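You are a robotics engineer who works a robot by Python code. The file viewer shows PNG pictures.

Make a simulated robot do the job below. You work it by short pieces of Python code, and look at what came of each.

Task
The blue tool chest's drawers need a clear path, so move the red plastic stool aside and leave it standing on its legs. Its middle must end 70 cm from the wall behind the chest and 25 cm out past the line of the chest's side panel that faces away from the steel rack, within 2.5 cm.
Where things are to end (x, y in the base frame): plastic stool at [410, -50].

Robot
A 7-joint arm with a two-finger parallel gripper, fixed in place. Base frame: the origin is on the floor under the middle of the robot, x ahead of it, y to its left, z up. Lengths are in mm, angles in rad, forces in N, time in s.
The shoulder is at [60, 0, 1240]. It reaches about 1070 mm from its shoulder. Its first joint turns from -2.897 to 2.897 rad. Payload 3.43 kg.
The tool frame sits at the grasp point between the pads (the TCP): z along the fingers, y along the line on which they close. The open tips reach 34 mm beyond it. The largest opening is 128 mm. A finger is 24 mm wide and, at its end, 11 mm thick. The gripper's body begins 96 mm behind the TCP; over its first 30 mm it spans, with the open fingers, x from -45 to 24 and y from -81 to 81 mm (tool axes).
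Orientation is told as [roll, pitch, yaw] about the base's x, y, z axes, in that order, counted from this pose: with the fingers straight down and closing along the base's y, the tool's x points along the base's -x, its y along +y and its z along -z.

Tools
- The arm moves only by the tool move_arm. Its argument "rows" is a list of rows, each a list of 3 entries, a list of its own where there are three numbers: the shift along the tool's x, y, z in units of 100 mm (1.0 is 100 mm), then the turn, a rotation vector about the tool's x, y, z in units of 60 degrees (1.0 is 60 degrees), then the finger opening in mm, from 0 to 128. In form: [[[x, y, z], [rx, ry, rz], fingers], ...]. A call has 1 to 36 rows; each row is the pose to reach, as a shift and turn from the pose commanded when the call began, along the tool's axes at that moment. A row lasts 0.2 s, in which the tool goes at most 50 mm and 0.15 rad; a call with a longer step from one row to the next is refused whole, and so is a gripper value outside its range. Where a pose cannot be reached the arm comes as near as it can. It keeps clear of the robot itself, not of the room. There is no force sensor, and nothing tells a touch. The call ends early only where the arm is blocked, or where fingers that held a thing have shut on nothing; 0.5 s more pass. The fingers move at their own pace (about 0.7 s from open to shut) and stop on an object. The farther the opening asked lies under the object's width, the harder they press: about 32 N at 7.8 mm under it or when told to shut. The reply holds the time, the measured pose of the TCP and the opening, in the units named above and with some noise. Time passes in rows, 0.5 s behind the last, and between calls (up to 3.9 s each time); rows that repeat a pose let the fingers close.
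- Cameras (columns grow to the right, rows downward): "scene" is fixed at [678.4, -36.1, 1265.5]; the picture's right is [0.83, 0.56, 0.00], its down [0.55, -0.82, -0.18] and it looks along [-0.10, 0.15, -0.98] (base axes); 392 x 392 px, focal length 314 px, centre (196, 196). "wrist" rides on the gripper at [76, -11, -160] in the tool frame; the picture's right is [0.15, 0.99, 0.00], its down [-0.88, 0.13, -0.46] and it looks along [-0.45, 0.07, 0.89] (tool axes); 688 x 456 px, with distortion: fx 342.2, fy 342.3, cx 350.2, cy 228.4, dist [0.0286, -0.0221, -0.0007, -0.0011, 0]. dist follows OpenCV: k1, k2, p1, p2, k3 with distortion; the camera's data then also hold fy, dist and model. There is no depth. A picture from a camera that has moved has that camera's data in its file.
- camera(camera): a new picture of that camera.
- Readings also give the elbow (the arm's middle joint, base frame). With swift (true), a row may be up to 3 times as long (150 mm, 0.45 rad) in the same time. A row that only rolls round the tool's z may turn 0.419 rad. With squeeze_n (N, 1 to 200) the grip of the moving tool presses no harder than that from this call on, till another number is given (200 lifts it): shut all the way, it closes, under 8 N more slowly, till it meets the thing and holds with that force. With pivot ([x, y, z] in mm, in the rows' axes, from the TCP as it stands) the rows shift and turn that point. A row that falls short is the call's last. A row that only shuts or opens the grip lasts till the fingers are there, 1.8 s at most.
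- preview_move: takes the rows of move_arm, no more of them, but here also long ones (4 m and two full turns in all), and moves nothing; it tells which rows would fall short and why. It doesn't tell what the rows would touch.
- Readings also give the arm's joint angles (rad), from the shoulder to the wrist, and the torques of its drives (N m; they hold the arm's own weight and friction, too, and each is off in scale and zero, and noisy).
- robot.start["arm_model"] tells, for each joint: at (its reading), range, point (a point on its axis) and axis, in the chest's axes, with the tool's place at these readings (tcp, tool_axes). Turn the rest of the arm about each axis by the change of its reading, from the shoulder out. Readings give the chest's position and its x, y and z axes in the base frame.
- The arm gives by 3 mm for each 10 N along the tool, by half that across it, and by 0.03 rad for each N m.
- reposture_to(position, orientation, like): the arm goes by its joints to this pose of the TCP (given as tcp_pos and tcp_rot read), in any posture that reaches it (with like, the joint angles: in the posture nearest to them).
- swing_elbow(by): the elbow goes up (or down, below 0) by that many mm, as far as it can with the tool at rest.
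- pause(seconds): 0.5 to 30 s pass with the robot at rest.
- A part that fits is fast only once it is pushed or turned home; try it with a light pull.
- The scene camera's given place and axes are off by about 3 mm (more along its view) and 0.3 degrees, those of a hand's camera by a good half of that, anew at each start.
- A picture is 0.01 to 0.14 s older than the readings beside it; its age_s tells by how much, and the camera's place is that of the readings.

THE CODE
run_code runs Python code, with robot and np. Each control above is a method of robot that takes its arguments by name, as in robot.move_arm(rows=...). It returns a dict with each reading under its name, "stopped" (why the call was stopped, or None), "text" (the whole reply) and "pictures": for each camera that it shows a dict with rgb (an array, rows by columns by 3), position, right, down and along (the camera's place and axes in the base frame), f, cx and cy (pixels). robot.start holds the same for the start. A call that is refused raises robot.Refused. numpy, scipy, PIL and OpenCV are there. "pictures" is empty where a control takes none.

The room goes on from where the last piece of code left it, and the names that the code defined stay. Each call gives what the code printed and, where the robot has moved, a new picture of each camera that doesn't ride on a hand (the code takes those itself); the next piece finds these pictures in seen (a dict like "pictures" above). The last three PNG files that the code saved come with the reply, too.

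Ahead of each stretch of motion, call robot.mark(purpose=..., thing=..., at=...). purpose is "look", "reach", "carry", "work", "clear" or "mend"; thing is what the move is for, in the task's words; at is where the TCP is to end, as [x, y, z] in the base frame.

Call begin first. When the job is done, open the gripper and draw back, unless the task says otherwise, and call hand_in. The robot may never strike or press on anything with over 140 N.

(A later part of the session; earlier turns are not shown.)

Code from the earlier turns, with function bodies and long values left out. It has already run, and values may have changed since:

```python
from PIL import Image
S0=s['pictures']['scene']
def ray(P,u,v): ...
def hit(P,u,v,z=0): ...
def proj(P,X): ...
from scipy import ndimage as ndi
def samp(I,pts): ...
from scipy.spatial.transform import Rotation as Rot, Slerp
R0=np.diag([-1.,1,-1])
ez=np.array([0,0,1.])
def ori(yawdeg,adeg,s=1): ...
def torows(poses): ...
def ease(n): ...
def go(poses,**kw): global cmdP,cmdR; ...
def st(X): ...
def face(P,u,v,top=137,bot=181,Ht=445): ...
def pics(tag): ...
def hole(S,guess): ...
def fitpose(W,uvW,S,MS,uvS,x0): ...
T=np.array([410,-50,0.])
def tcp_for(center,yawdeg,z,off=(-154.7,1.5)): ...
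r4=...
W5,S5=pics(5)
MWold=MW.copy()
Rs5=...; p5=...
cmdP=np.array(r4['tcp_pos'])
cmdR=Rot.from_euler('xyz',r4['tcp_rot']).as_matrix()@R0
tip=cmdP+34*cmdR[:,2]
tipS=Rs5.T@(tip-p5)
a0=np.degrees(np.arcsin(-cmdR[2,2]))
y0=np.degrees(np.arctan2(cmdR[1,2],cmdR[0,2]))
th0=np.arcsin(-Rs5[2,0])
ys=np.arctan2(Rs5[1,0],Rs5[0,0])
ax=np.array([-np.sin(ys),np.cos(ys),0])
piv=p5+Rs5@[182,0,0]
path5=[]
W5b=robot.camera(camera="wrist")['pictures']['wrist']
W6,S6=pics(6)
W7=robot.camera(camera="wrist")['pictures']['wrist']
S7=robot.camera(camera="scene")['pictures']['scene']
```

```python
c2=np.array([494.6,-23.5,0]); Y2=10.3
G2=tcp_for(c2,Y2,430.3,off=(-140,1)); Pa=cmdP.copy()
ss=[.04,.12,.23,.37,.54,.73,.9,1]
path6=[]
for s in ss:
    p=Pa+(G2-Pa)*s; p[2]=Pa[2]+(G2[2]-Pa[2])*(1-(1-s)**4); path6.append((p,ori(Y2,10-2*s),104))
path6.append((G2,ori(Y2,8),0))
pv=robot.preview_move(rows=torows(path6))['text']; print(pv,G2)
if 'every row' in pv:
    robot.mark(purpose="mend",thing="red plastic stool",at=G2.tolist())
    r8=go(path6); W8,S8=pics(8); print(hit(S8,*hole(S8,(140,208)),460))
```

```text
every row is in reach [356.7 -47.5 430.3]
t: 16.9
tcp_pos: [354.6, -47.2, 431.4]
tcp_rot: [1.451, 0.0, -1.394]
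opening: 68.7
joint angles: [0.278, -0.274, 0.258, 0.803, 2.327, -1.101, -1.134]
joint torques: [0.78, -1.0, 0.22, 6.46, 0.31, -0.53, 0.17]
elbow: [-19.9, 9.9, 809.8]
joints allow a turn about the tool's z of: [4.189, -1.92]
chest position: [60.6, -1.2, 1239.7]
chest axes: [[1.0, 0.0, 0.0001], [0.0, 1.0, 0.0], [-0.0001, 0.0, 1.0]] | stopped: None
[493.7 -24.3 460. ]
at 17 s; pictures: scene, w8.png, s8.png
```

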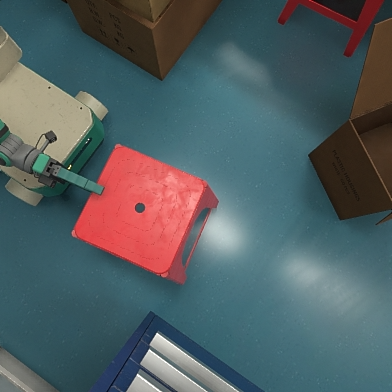

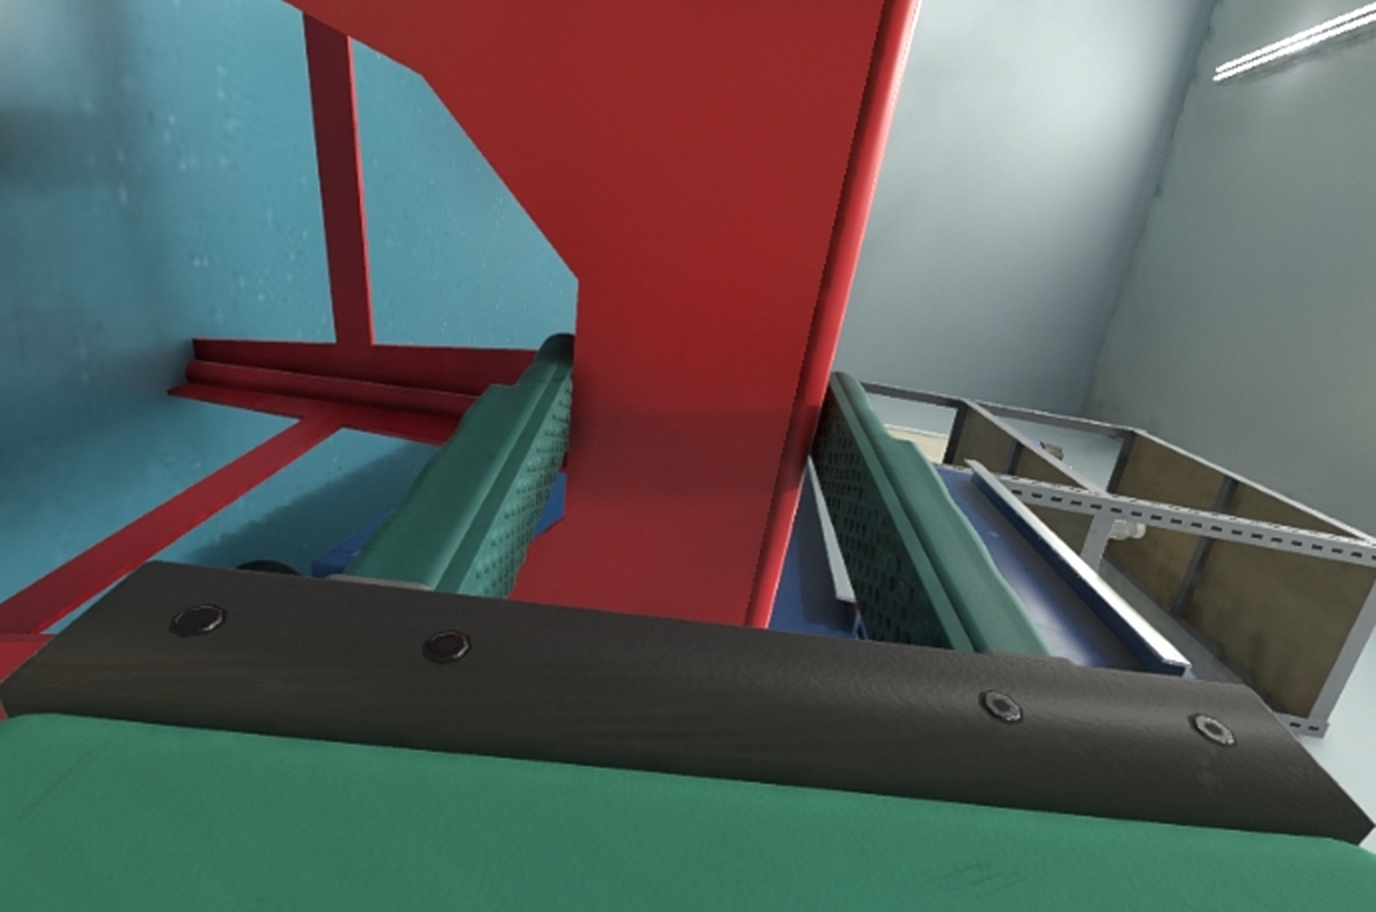

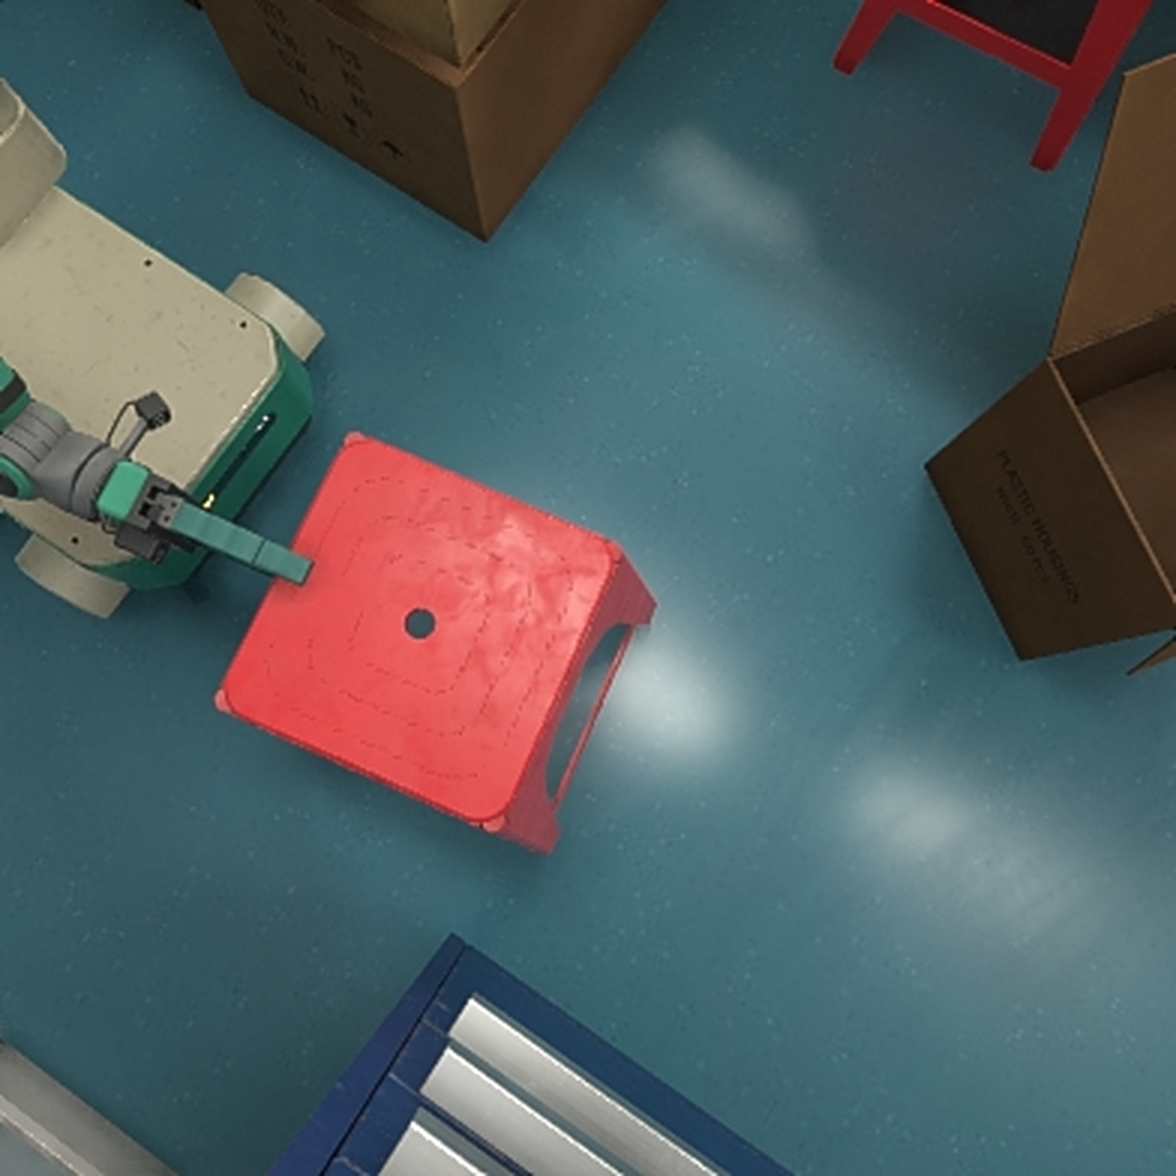

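```python
E=tcp_for(T,11.3,430.3,off=(-140.5,1)); Pa=cmdP.copy()
lift=[4,7,8,8,8,7,4,0]
path7=[(Pa+(E-Pa)*s+ez*l,ori(Y2+1.0*s,8),0) for s,l in zip(ease(8),lift)]
pv=robot.preview_move(rows=torows(path7))['text']; print(pv,E)
if 'every row' in pv:
    robot.mark(purpose="carry",thing="red plastic stool",at=E.tolist())
    r9=go(path7); W9,S9=pics(9); print(hit(S9,*hole(S9,proj(S9,[410,-50,460])[0]),460))
```

```text
every row is in reach [272.  -76.5 430.3]
t: 18.6
tcp_pos: [274.2, -75.0, 432.0]
tcp_rot: [1.436, 0.002, -1.375]
opening: 0.0
joint angles: [0.176, -0.36, 0.445, 0.819, 2.265, -1.211, -1.091]
joint torques: [1.69, -4.95, 0.73, 4.79, 0.56, -0.87, -0.23]
elbow: [-60.8, 2.4, 819.3]
joints allow a turn about the tool's z of: [4.189, -1.92]
chest position: [60.6, -1.3, 1239.7]
chest axes: [[1.0, 0.0, 0.0001], [0.0, 1.0, 0.0], [-0.0001, 0.0, 1.0]]
stopped in row 8: the held thing left the tool; the commanded pose is now the measured one | stopped: stopped in row 8: the held thing left the tool; the commanded pose is now the measured one
[405.7 -53.  460. ]
at 19 s; pictures: scene, w9.png, s9.png
```

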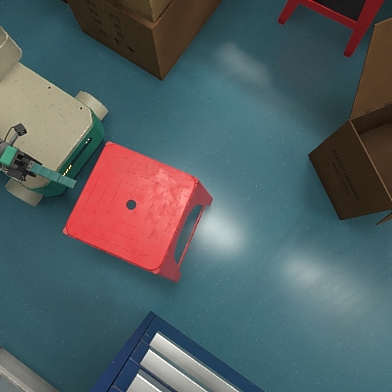

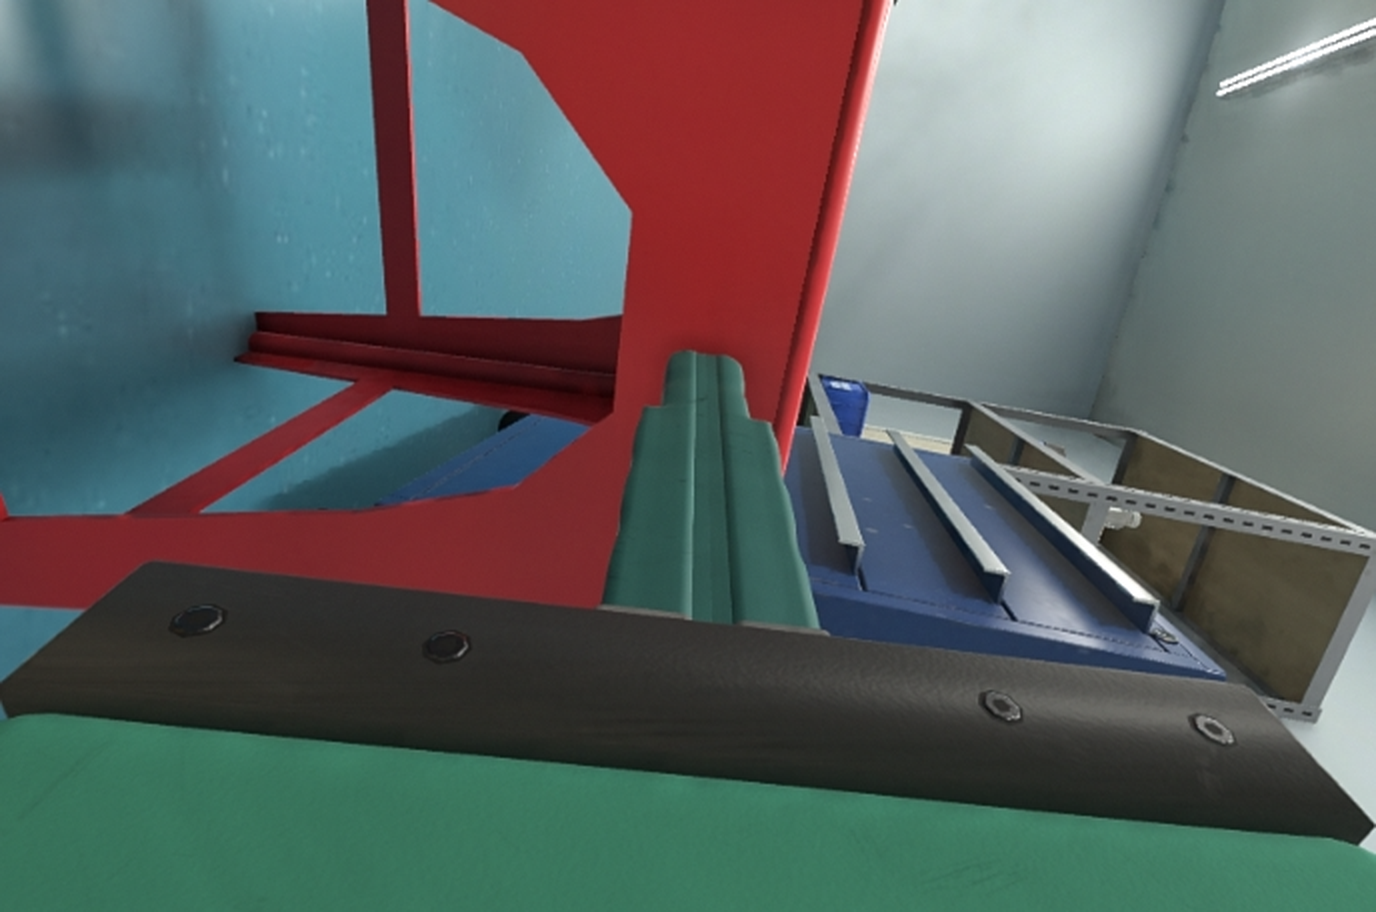

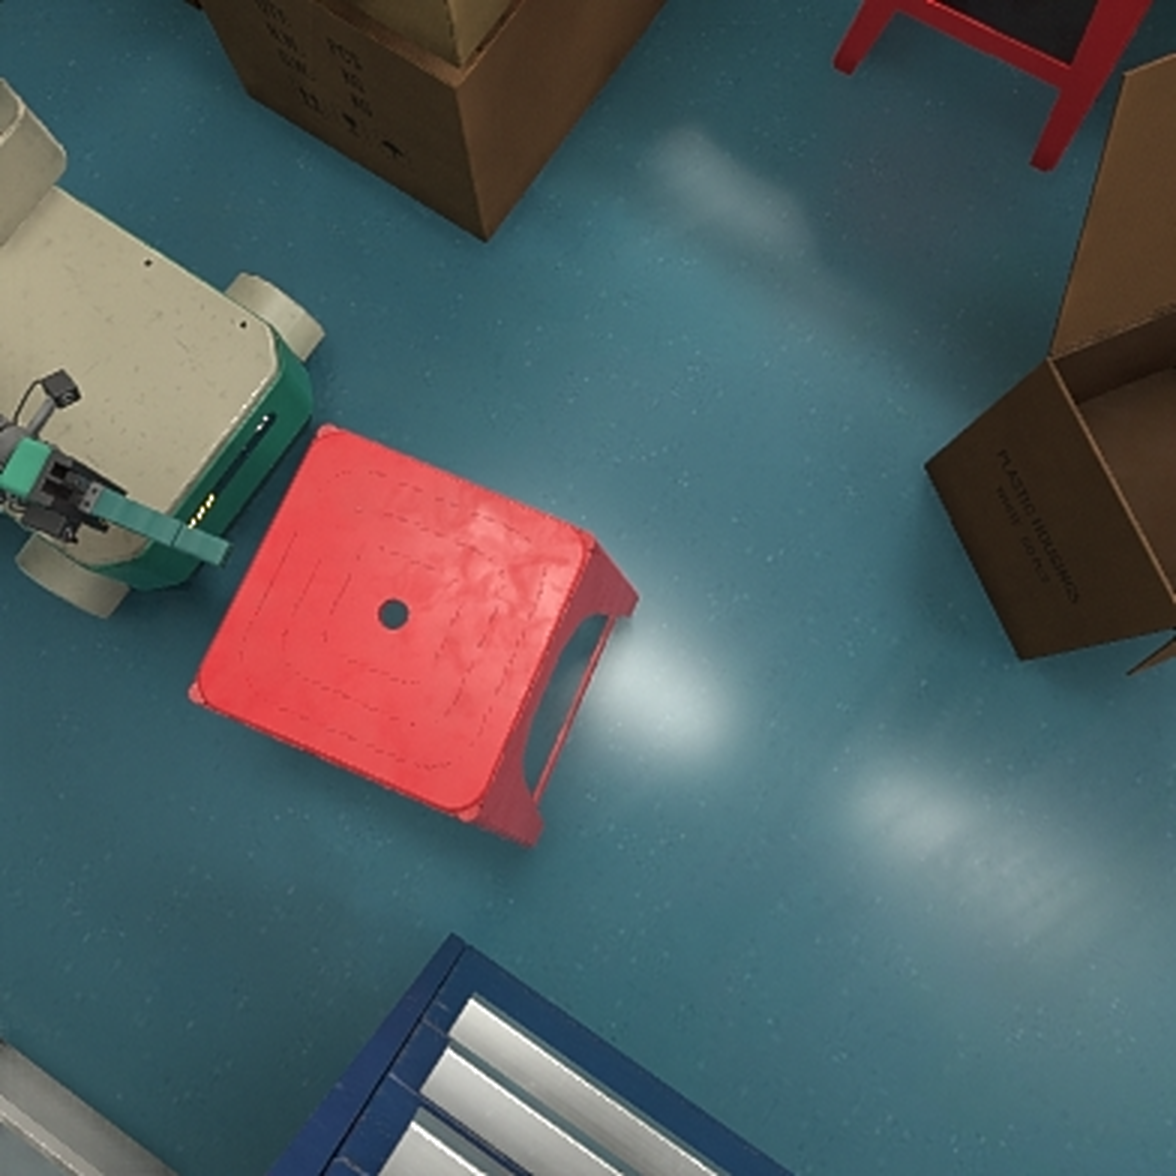

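```python
W10=robot.camera(camera="wrist")['pictures']['wrist']; S10=robot.camera(camera="scene")['pictures']['scene']
print(hole(S9,(131,204)),hole(S10,(131,204)),hit(S10,*hole(S10,(131,204)),460))
MW=MWold
p9,Rs9=fitpose(W9,[(633,213),(523,53),(613,414),(255,312),(233,360)],S10,[(0,0,460),(180,-180,0),(180,180,0)],[hole(S10,(131,204)),(536/3-.33,846/3-.33),(639/3-.33,597/3-.33)],[470,-30,0,0,0,10])
Image.fromarray(W10['rgb']).resize((1376,912),Image.LANCZOS).save('w10.png')
cmdP=np.array(r9['tcp_pos']); cmdR=Rot.from_euler('xyz',r9['tcp_rot']).as_matrix()@R0
print(W9['position'],W10['position'])
for a in (0,1,2):
    print(a,robot.preview_move(rows=torows([(tcp_for(p9,10.3,428,(-100,1)),ori(10.3,a),100),(tcp_for(T,11,428,(-100,1)),ori(11,a),0),(tcp_for(T,11,430,(-230,1)),ori(11,a+4),100)]))['text'])
```

```text
[130.8 204.3] [130.8 204.3] [470.  -30.4 460. ]
[470.1 -27.5   0.    0.3  -0.1  10.9] rms 0.45925108028606904
[[ 256.8  116.6    0.7]
 [ 325.9 -240.7   -1. ]
 [ 614.2  185.7    1. ]
 [ 683.3 -171.7   -0.6]]
[102.1 -31.4 442.3] [102.1 -31.4 442.3]
0 every row is in reach
1 every row is in reach
2 every row is in reach
at 19 s; pictures: scene, w10.png
```

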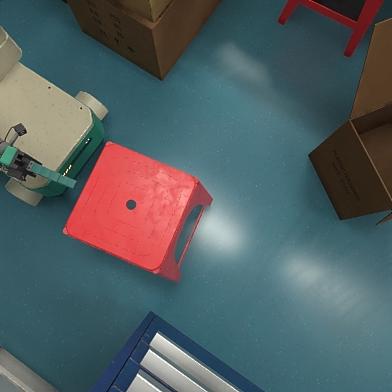

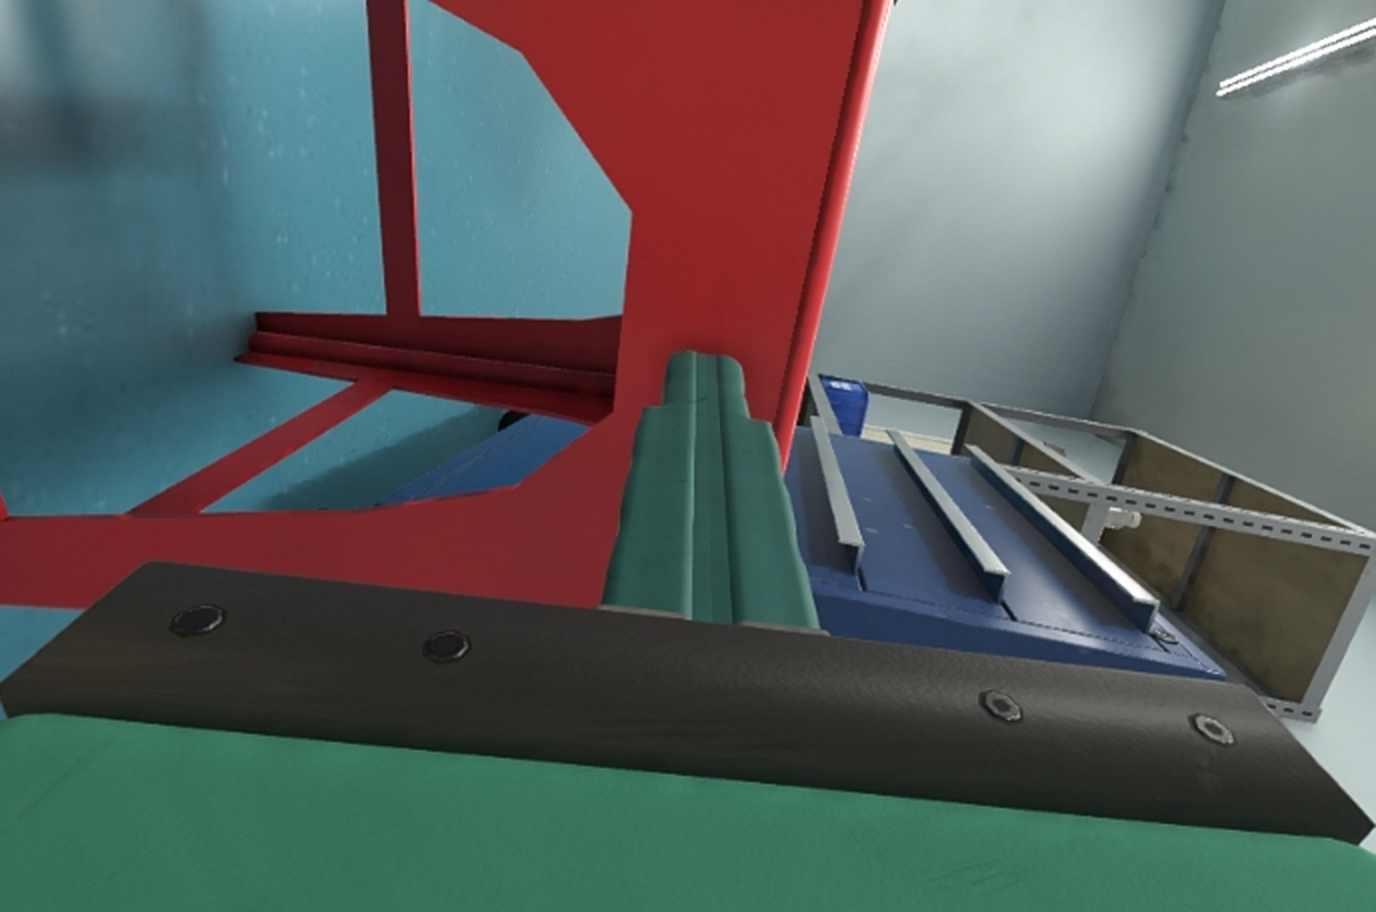

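```python
c3=np.array([470,-29,0]); Y3=10.9
G3=tcp_for(c3,Y3,427.6,off=(-118,1)); Pa=cmdP.copy()
ss=[.03,.07,.12,.19,.3,.5,.72,.9,1]
path8=[]
for s in ss:
    k=1-(1-s)**3; p=Pa+(G3-Pa)*s; p[2]=Pa[2]+(G3[2]-Pa[2])*k; path8.append((p,ori(Y3,7.7-6.2*k),100))
path8.append((G3,ori(Y3,1.5),0))
print([np.linalg.norm(p-251*Rm[:,2]-[60.7,-1.2,1239.6]).round() for p,Rm,g in path8])
pv=robot.preview_move(rows=torows(path8))['text']; print(pv,G3)
if 'every row' in pv:
    robot.mark(purpose="mend",thing="red plastic stool",at=G3.tolist())
    r11=go(path8); W11,S11=pics(11); print(hit(S11,*hole(S11,(131,204)),460))
```

```text
[np.float64(786.0), np.float64(790.0), np.float64(793.0), np.float64(797.0), np.float64(803.0), np.float64(809.0), np.float64(812.0), np.float64(812.0), np.float64(813.0), np.float64(813.0)]
every row is in reach [353.9 -50.3 427.6]
t: 22.0
tcp_pos: [355.3, -51.1, 430.2]
tcp_rot: [1.562, -0.003, -1.379]
opening: 65.0
joint angles: [0.183, -0.133, 0.471, 0.51, 2.272, -1.346, -1.234]
joint torques: [0.75, 1.5, -0.22, 5.15, 0.15, -1.28, -0.55]
elbow: [35.3, -13.7, 800.8]
joints allow a turn about the tool's z of: [4.363, -1.745]
chest position: [60.7, -1.2, 1239.7]
chest axes: [[1.0, 0.0, 0.0001], [0.0, 1.0, 0.0], [-0.0001, 0.0, 1.0]] | stopped: None
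[471.3 -29.2 460. ]
at 22 s; pictures: scene, w11.png, s11.png
```

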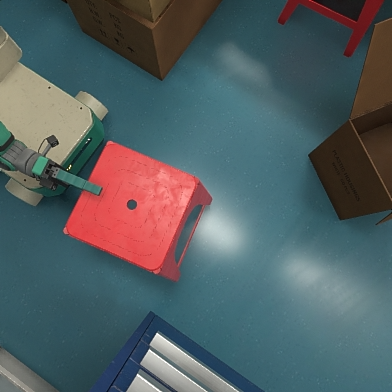

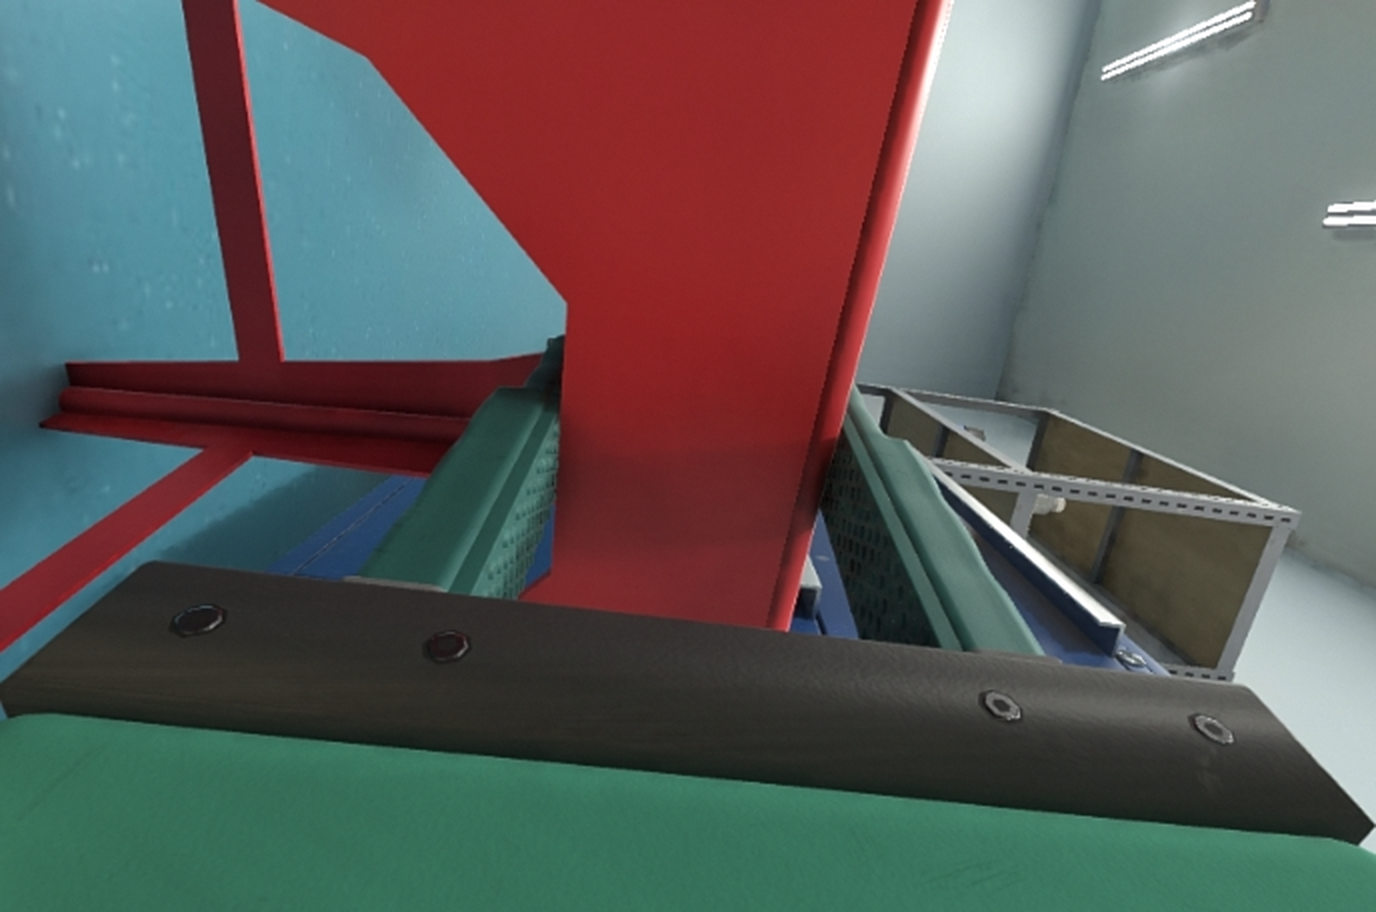

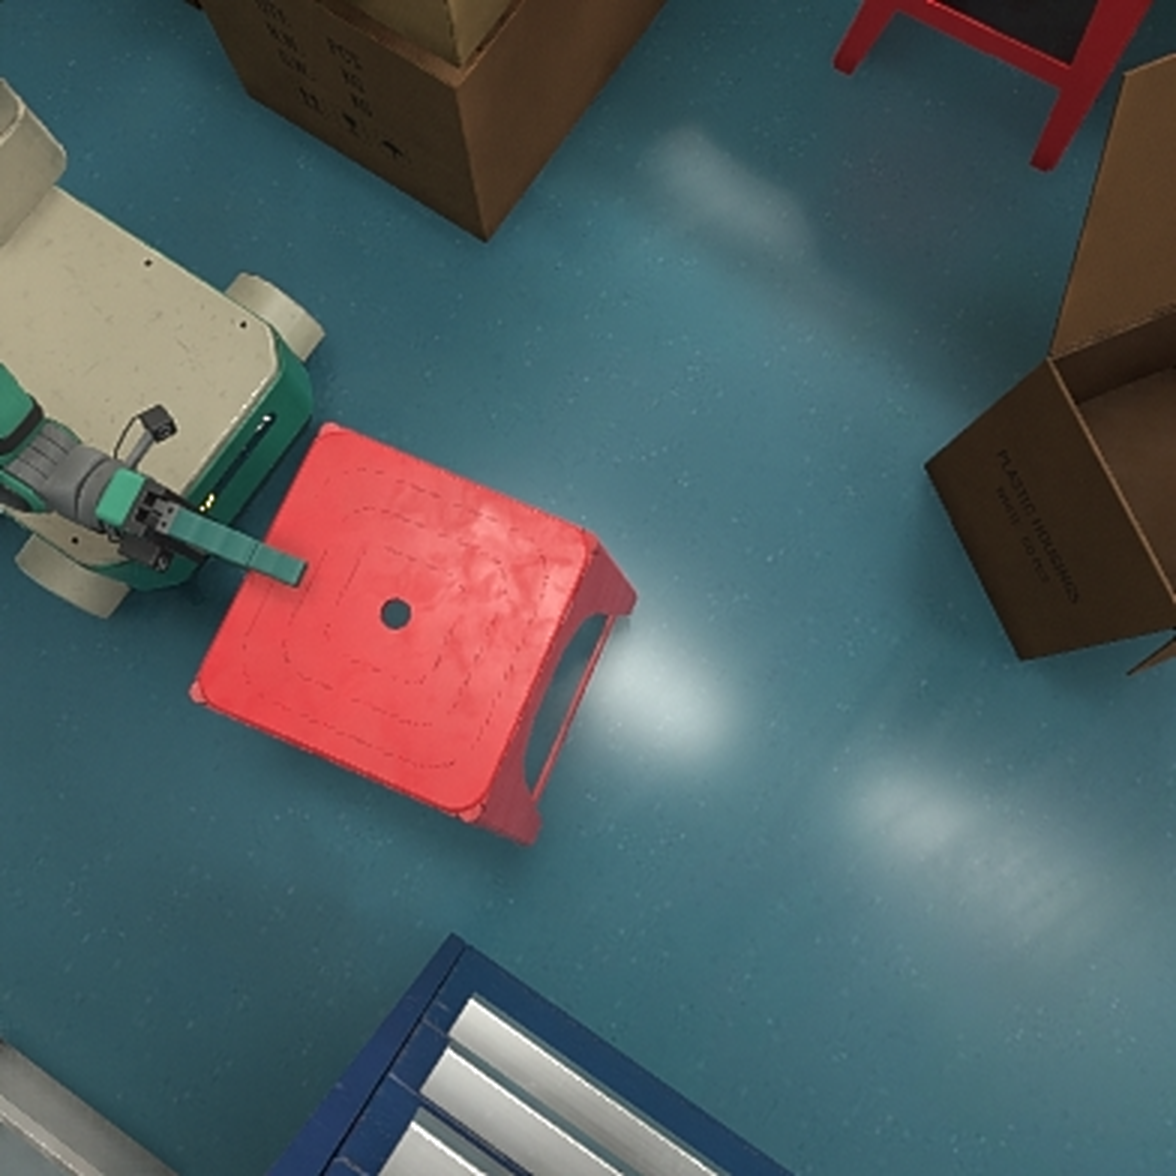

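```python
E=tcp_for(T,11.4,427.6,off=(-118,1)); Pa=cmdP.copy()
ss=[0.01,.06,.18,.33,.48,.63,.77,.88,.96,1]; lift=[6,12,14,14,14,14,11,6,2,0]
path9=[(Pa+(E-Pa)*s+ez*l,ori(Y3+.5*s,1.5-0.7*s**4),0) for s,l in zip(ss,lift)]
pv=robot.preview_move(rows=torows(path9))['text']; print(pv,E)
def findhole(S):
    I=S['rgb'].astype(float); red=(I[...,0]>170)&(I[...,0]-I[...,1]>50)
    lab,n=ndi.label(ndi.binary_fill_holes(red)&~red); k=1+np.argmax(ndi.sum(lab>0,lab,range(1,n+1)))
    v,u=ndi.center_of_mass(lab==k); return hole(S,(u,v))
if 'every row' in pv:
    robot.mark(purpose="carry",thing="red plastic stool",at=E.tolist())
    r12=go(path9); W12,S12=pics(12); print(findhole(S12),hit(S12,*findhole(S12),460))
```

```text
every row is in reach [294.1 -72.3 427.6]
t: 24.5
tcp_pos: [294.6, -69.4, 433.3]
tcp_rot: [1.574, 0.0, -1.371]
opening: 64.8
joint angles: [0.042, -0.166, 0.764, 0.459, 2.147, -1.484, -1.225]
joint torques: [1.91, -1.02, -0.23, 3.39, 0.5, -0.79, -0.01]
elbow: [13.0, -27.0, 808.0]
joints allow a turn about the tool's z of: [4.363, -1.745]
chest position: [60.7, -1.3, 1239.7]
chest axes: [[1.0, 0.0, 0.0001], [0.0, 1.0, 0.0001], [-0.0001, -0.0001, 1.0]] | stopped: None
[108.3 197.3] [410.6 -48.3 460. ]
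at 24 s; pictures: scene, w12.png, s12.png
```

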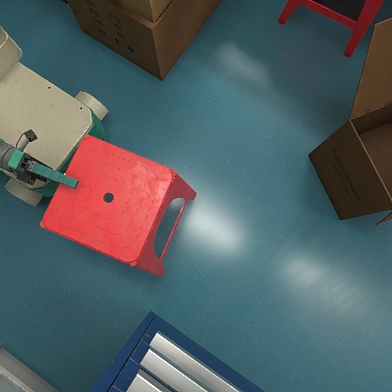

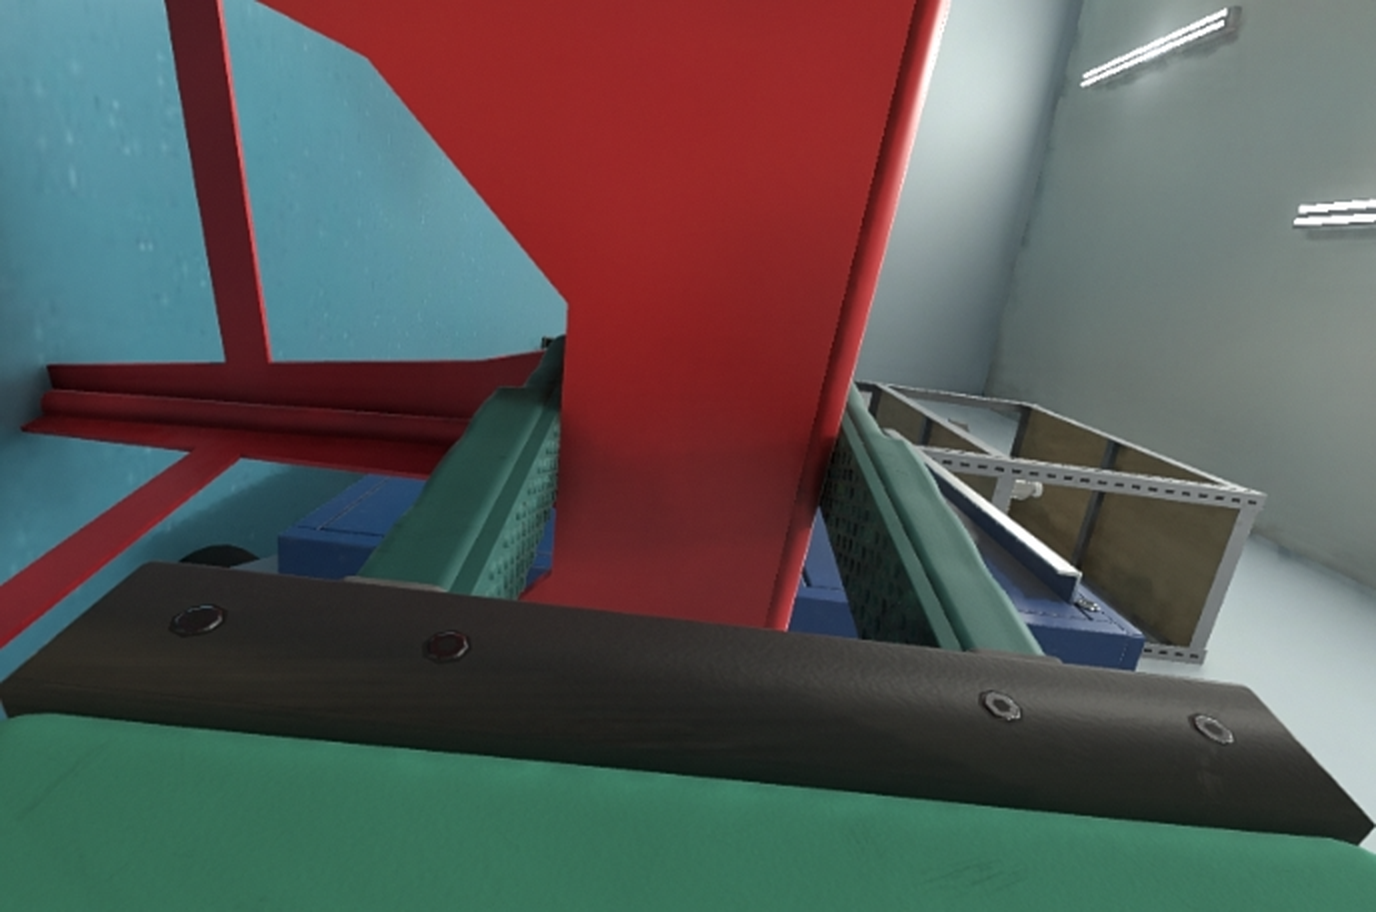

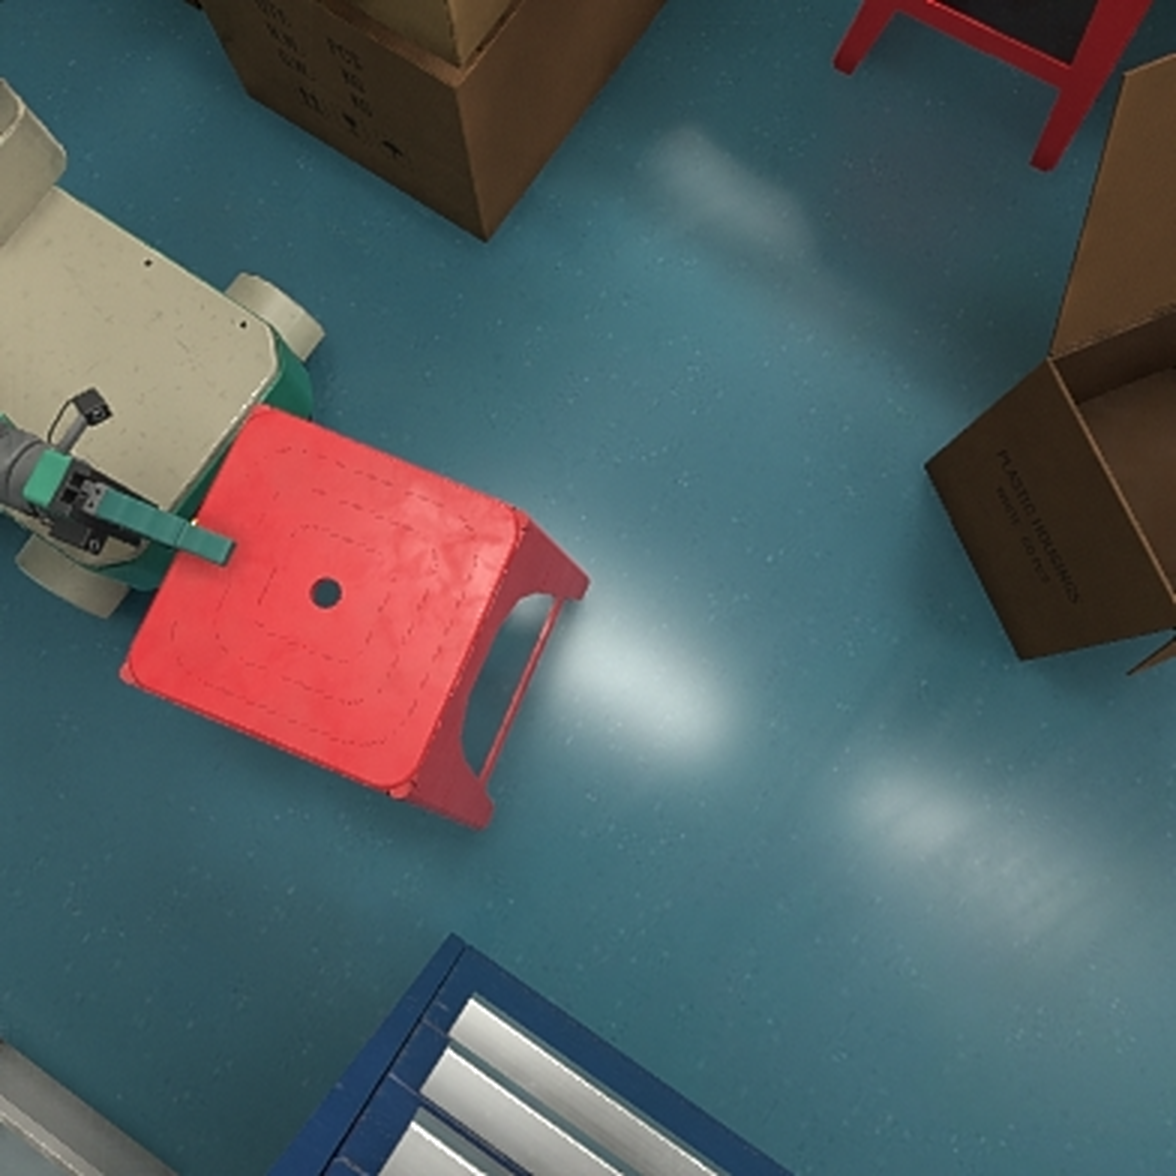

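```python
Pa=cmdP.copy(); B=tcp_for(T,11.4,434,off=(-245,1))
path10=[(Pa,cmdR.copy(),108)]+[(Pa+(B-Pa)*s,ori(11.4,0.8+5*s),108) for s in ease(6)]
pv=robot.preview_move(rows=torows(path10))['text']; print(pv,B)
if 'every row' in pv:
    robot.mark(purpose="clear",thing="red plastic stool",at=B.tolist())
    r13=go(path10); W13,S13=pics(13); print(findhole(S13),hit(S13,*findhole(S13),460))
```

```text
every row is in reach [169.6 -97.4 434. ]
t: 26.6
tcp_pos: [170.2, -99.6, 434.7]
tcp_rot: [1.469, -0.004, -1.37]
opening: 107.5
joint angles: [0.065, -0.379, 0.74, 0.625, 2.175, -1.484, -1.154]
joint torques: [1.04, -8.03, 1.87, 2.98, 0.59, -1.01, -0.23]
elbow: [-73.5, -22.0, 824.2]
joints allow a turn about the tool's z of: [4.189, -1.92]
chest position: [60.6, -1.2, 1239.7]
chest axes: [[1.0, 0.0, 0.0002], [0.0, 1.0, 0.0], [-0.0002, 0.0, 1.0]] | stopped: None
[107.5 197. ] [408.4 -48.8 460. ]
at 27 s; pictures: scene, w13.png, s13.png
```

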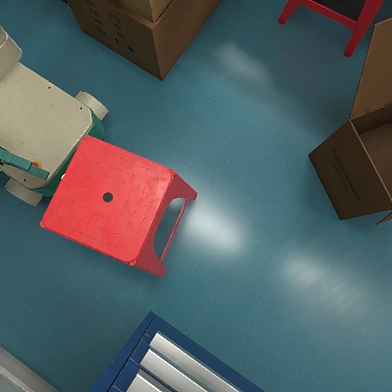

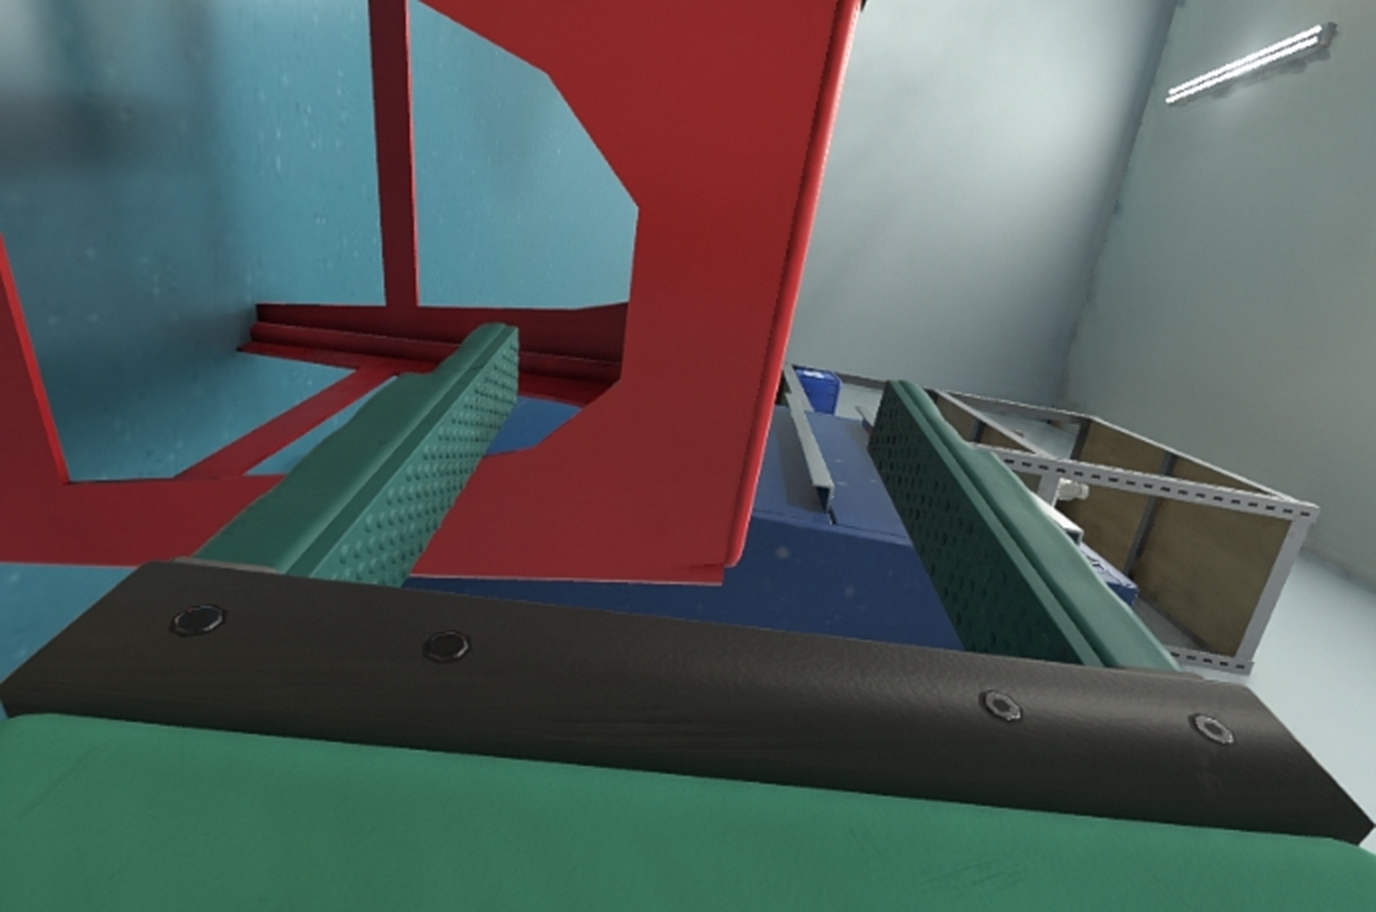

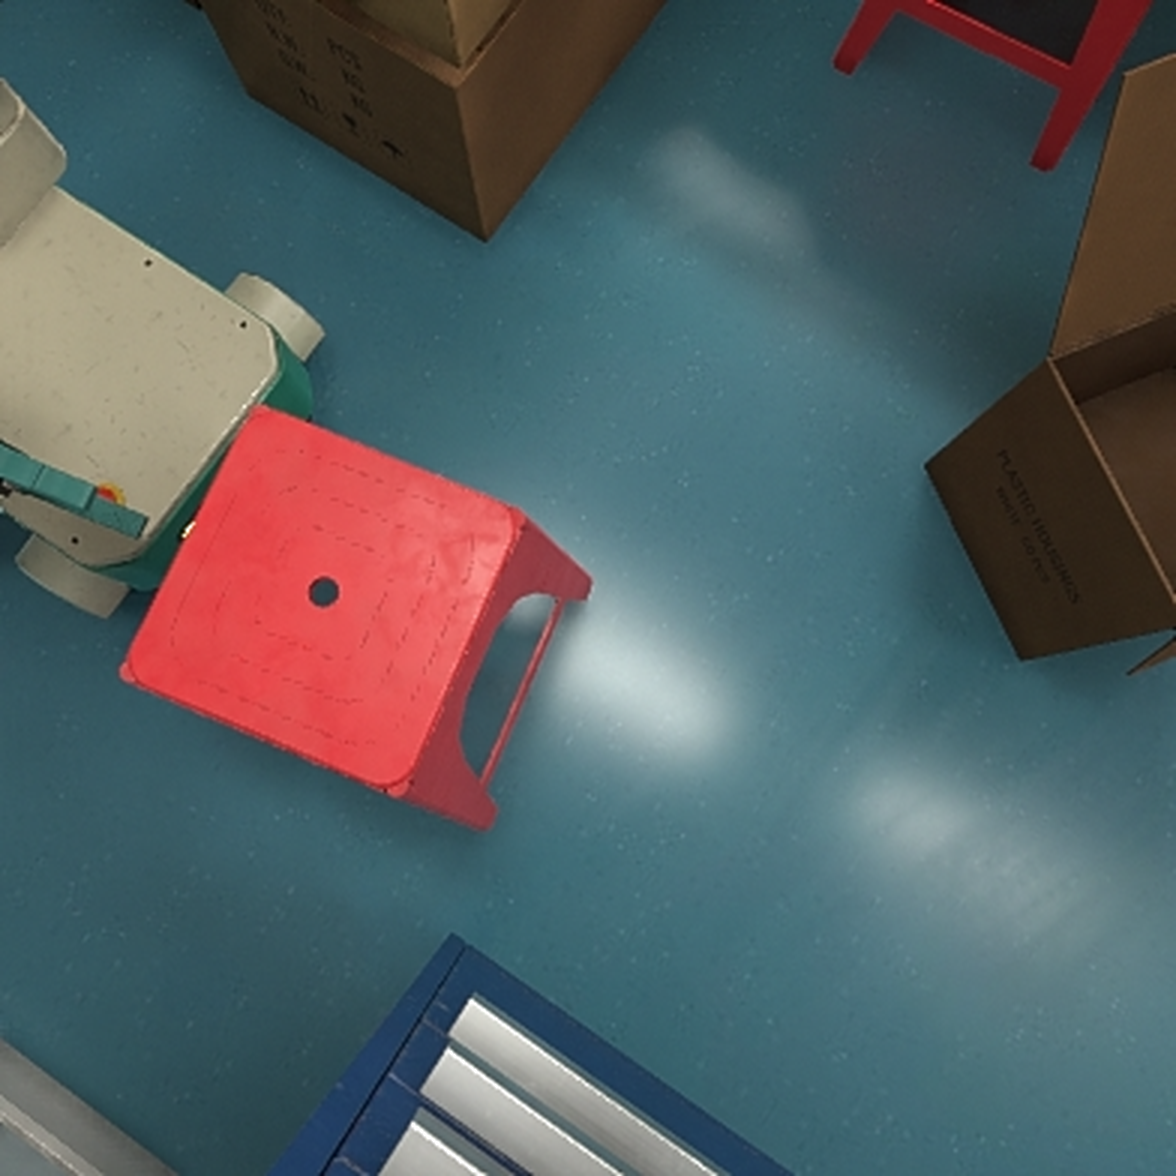

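```python
S14=robot.camera(camera="scene")['pictures']['scene']
pf,Rf=fitpose(W13,[(639,208),(549,74),(621,379),(257,304),(236,349)],S14,[(0,0,460),(180,-180,0),(180,180,0)],[findhole(S14),(490/3-.33,831/3-.33),(594/3-.33,581/3-.33)],[410,-50,0,0,0,11])
print('off',np.linalg.norm(pf[:2]-T[:2]),'tcp in stool',Rf.T@(np.array(r13['tcp_pos'])-pf))
Image.fromarray(np.hstack([S0['rgb'],S14['rgb']])).resize((1568,784),Image.LANCZOS).save('a.png')
```

```text
[409.9 -47.7   0.6   0.1   0.   11.1] rms 0.37536050546638133
[[ 196.1   95.7    0.9]
 [ 266.4 -261.4    0.4]
 [ 553.3  166.     0.7]
 [ 623.6 -191.1    0.2]]
off 2.314964511214148 tcp in stool [-245.4   -4.   434. ]
at 27 s; pictures: a.png
```

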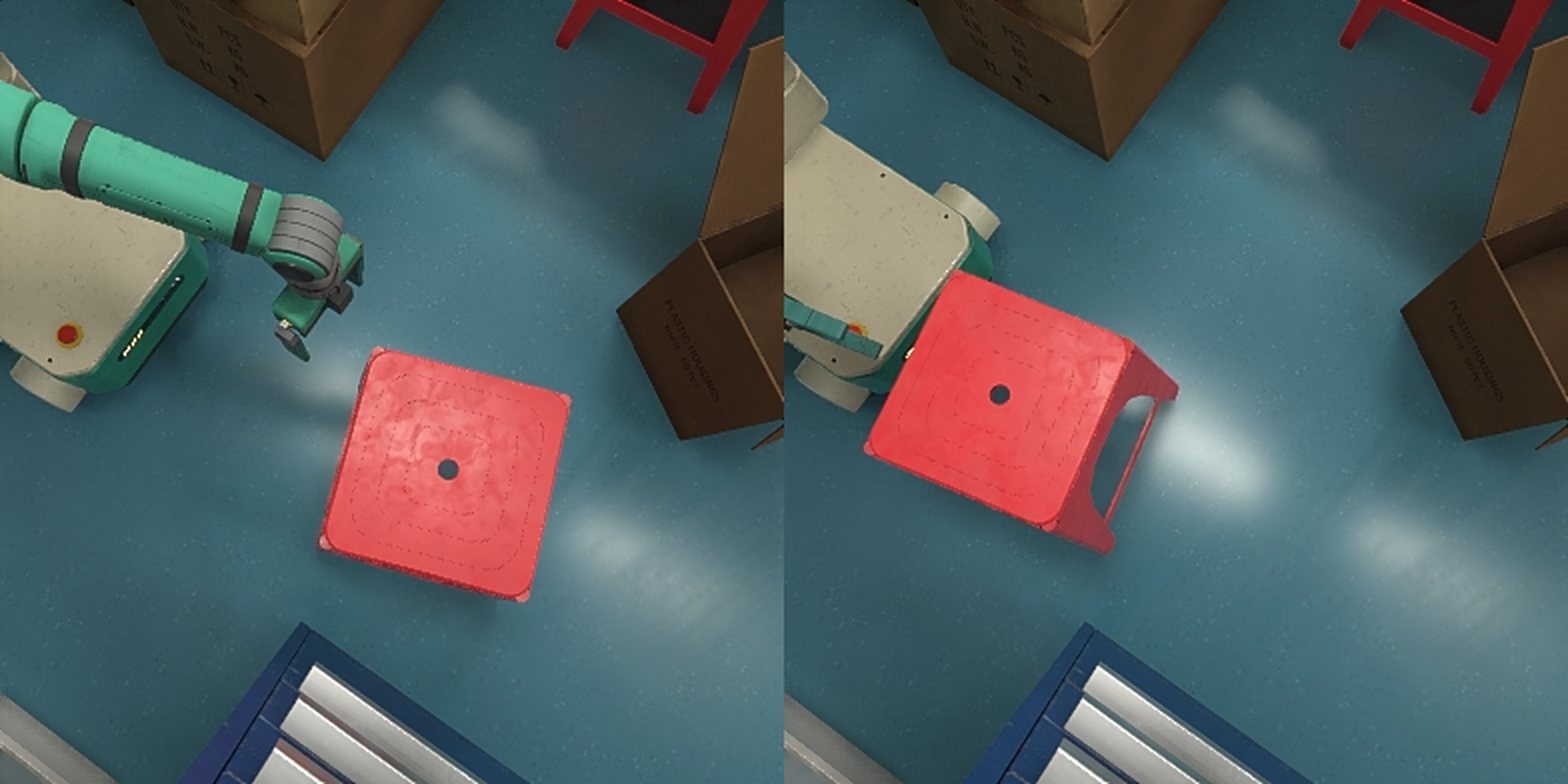

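Request:
hand_in()

```text
Handed in.
```

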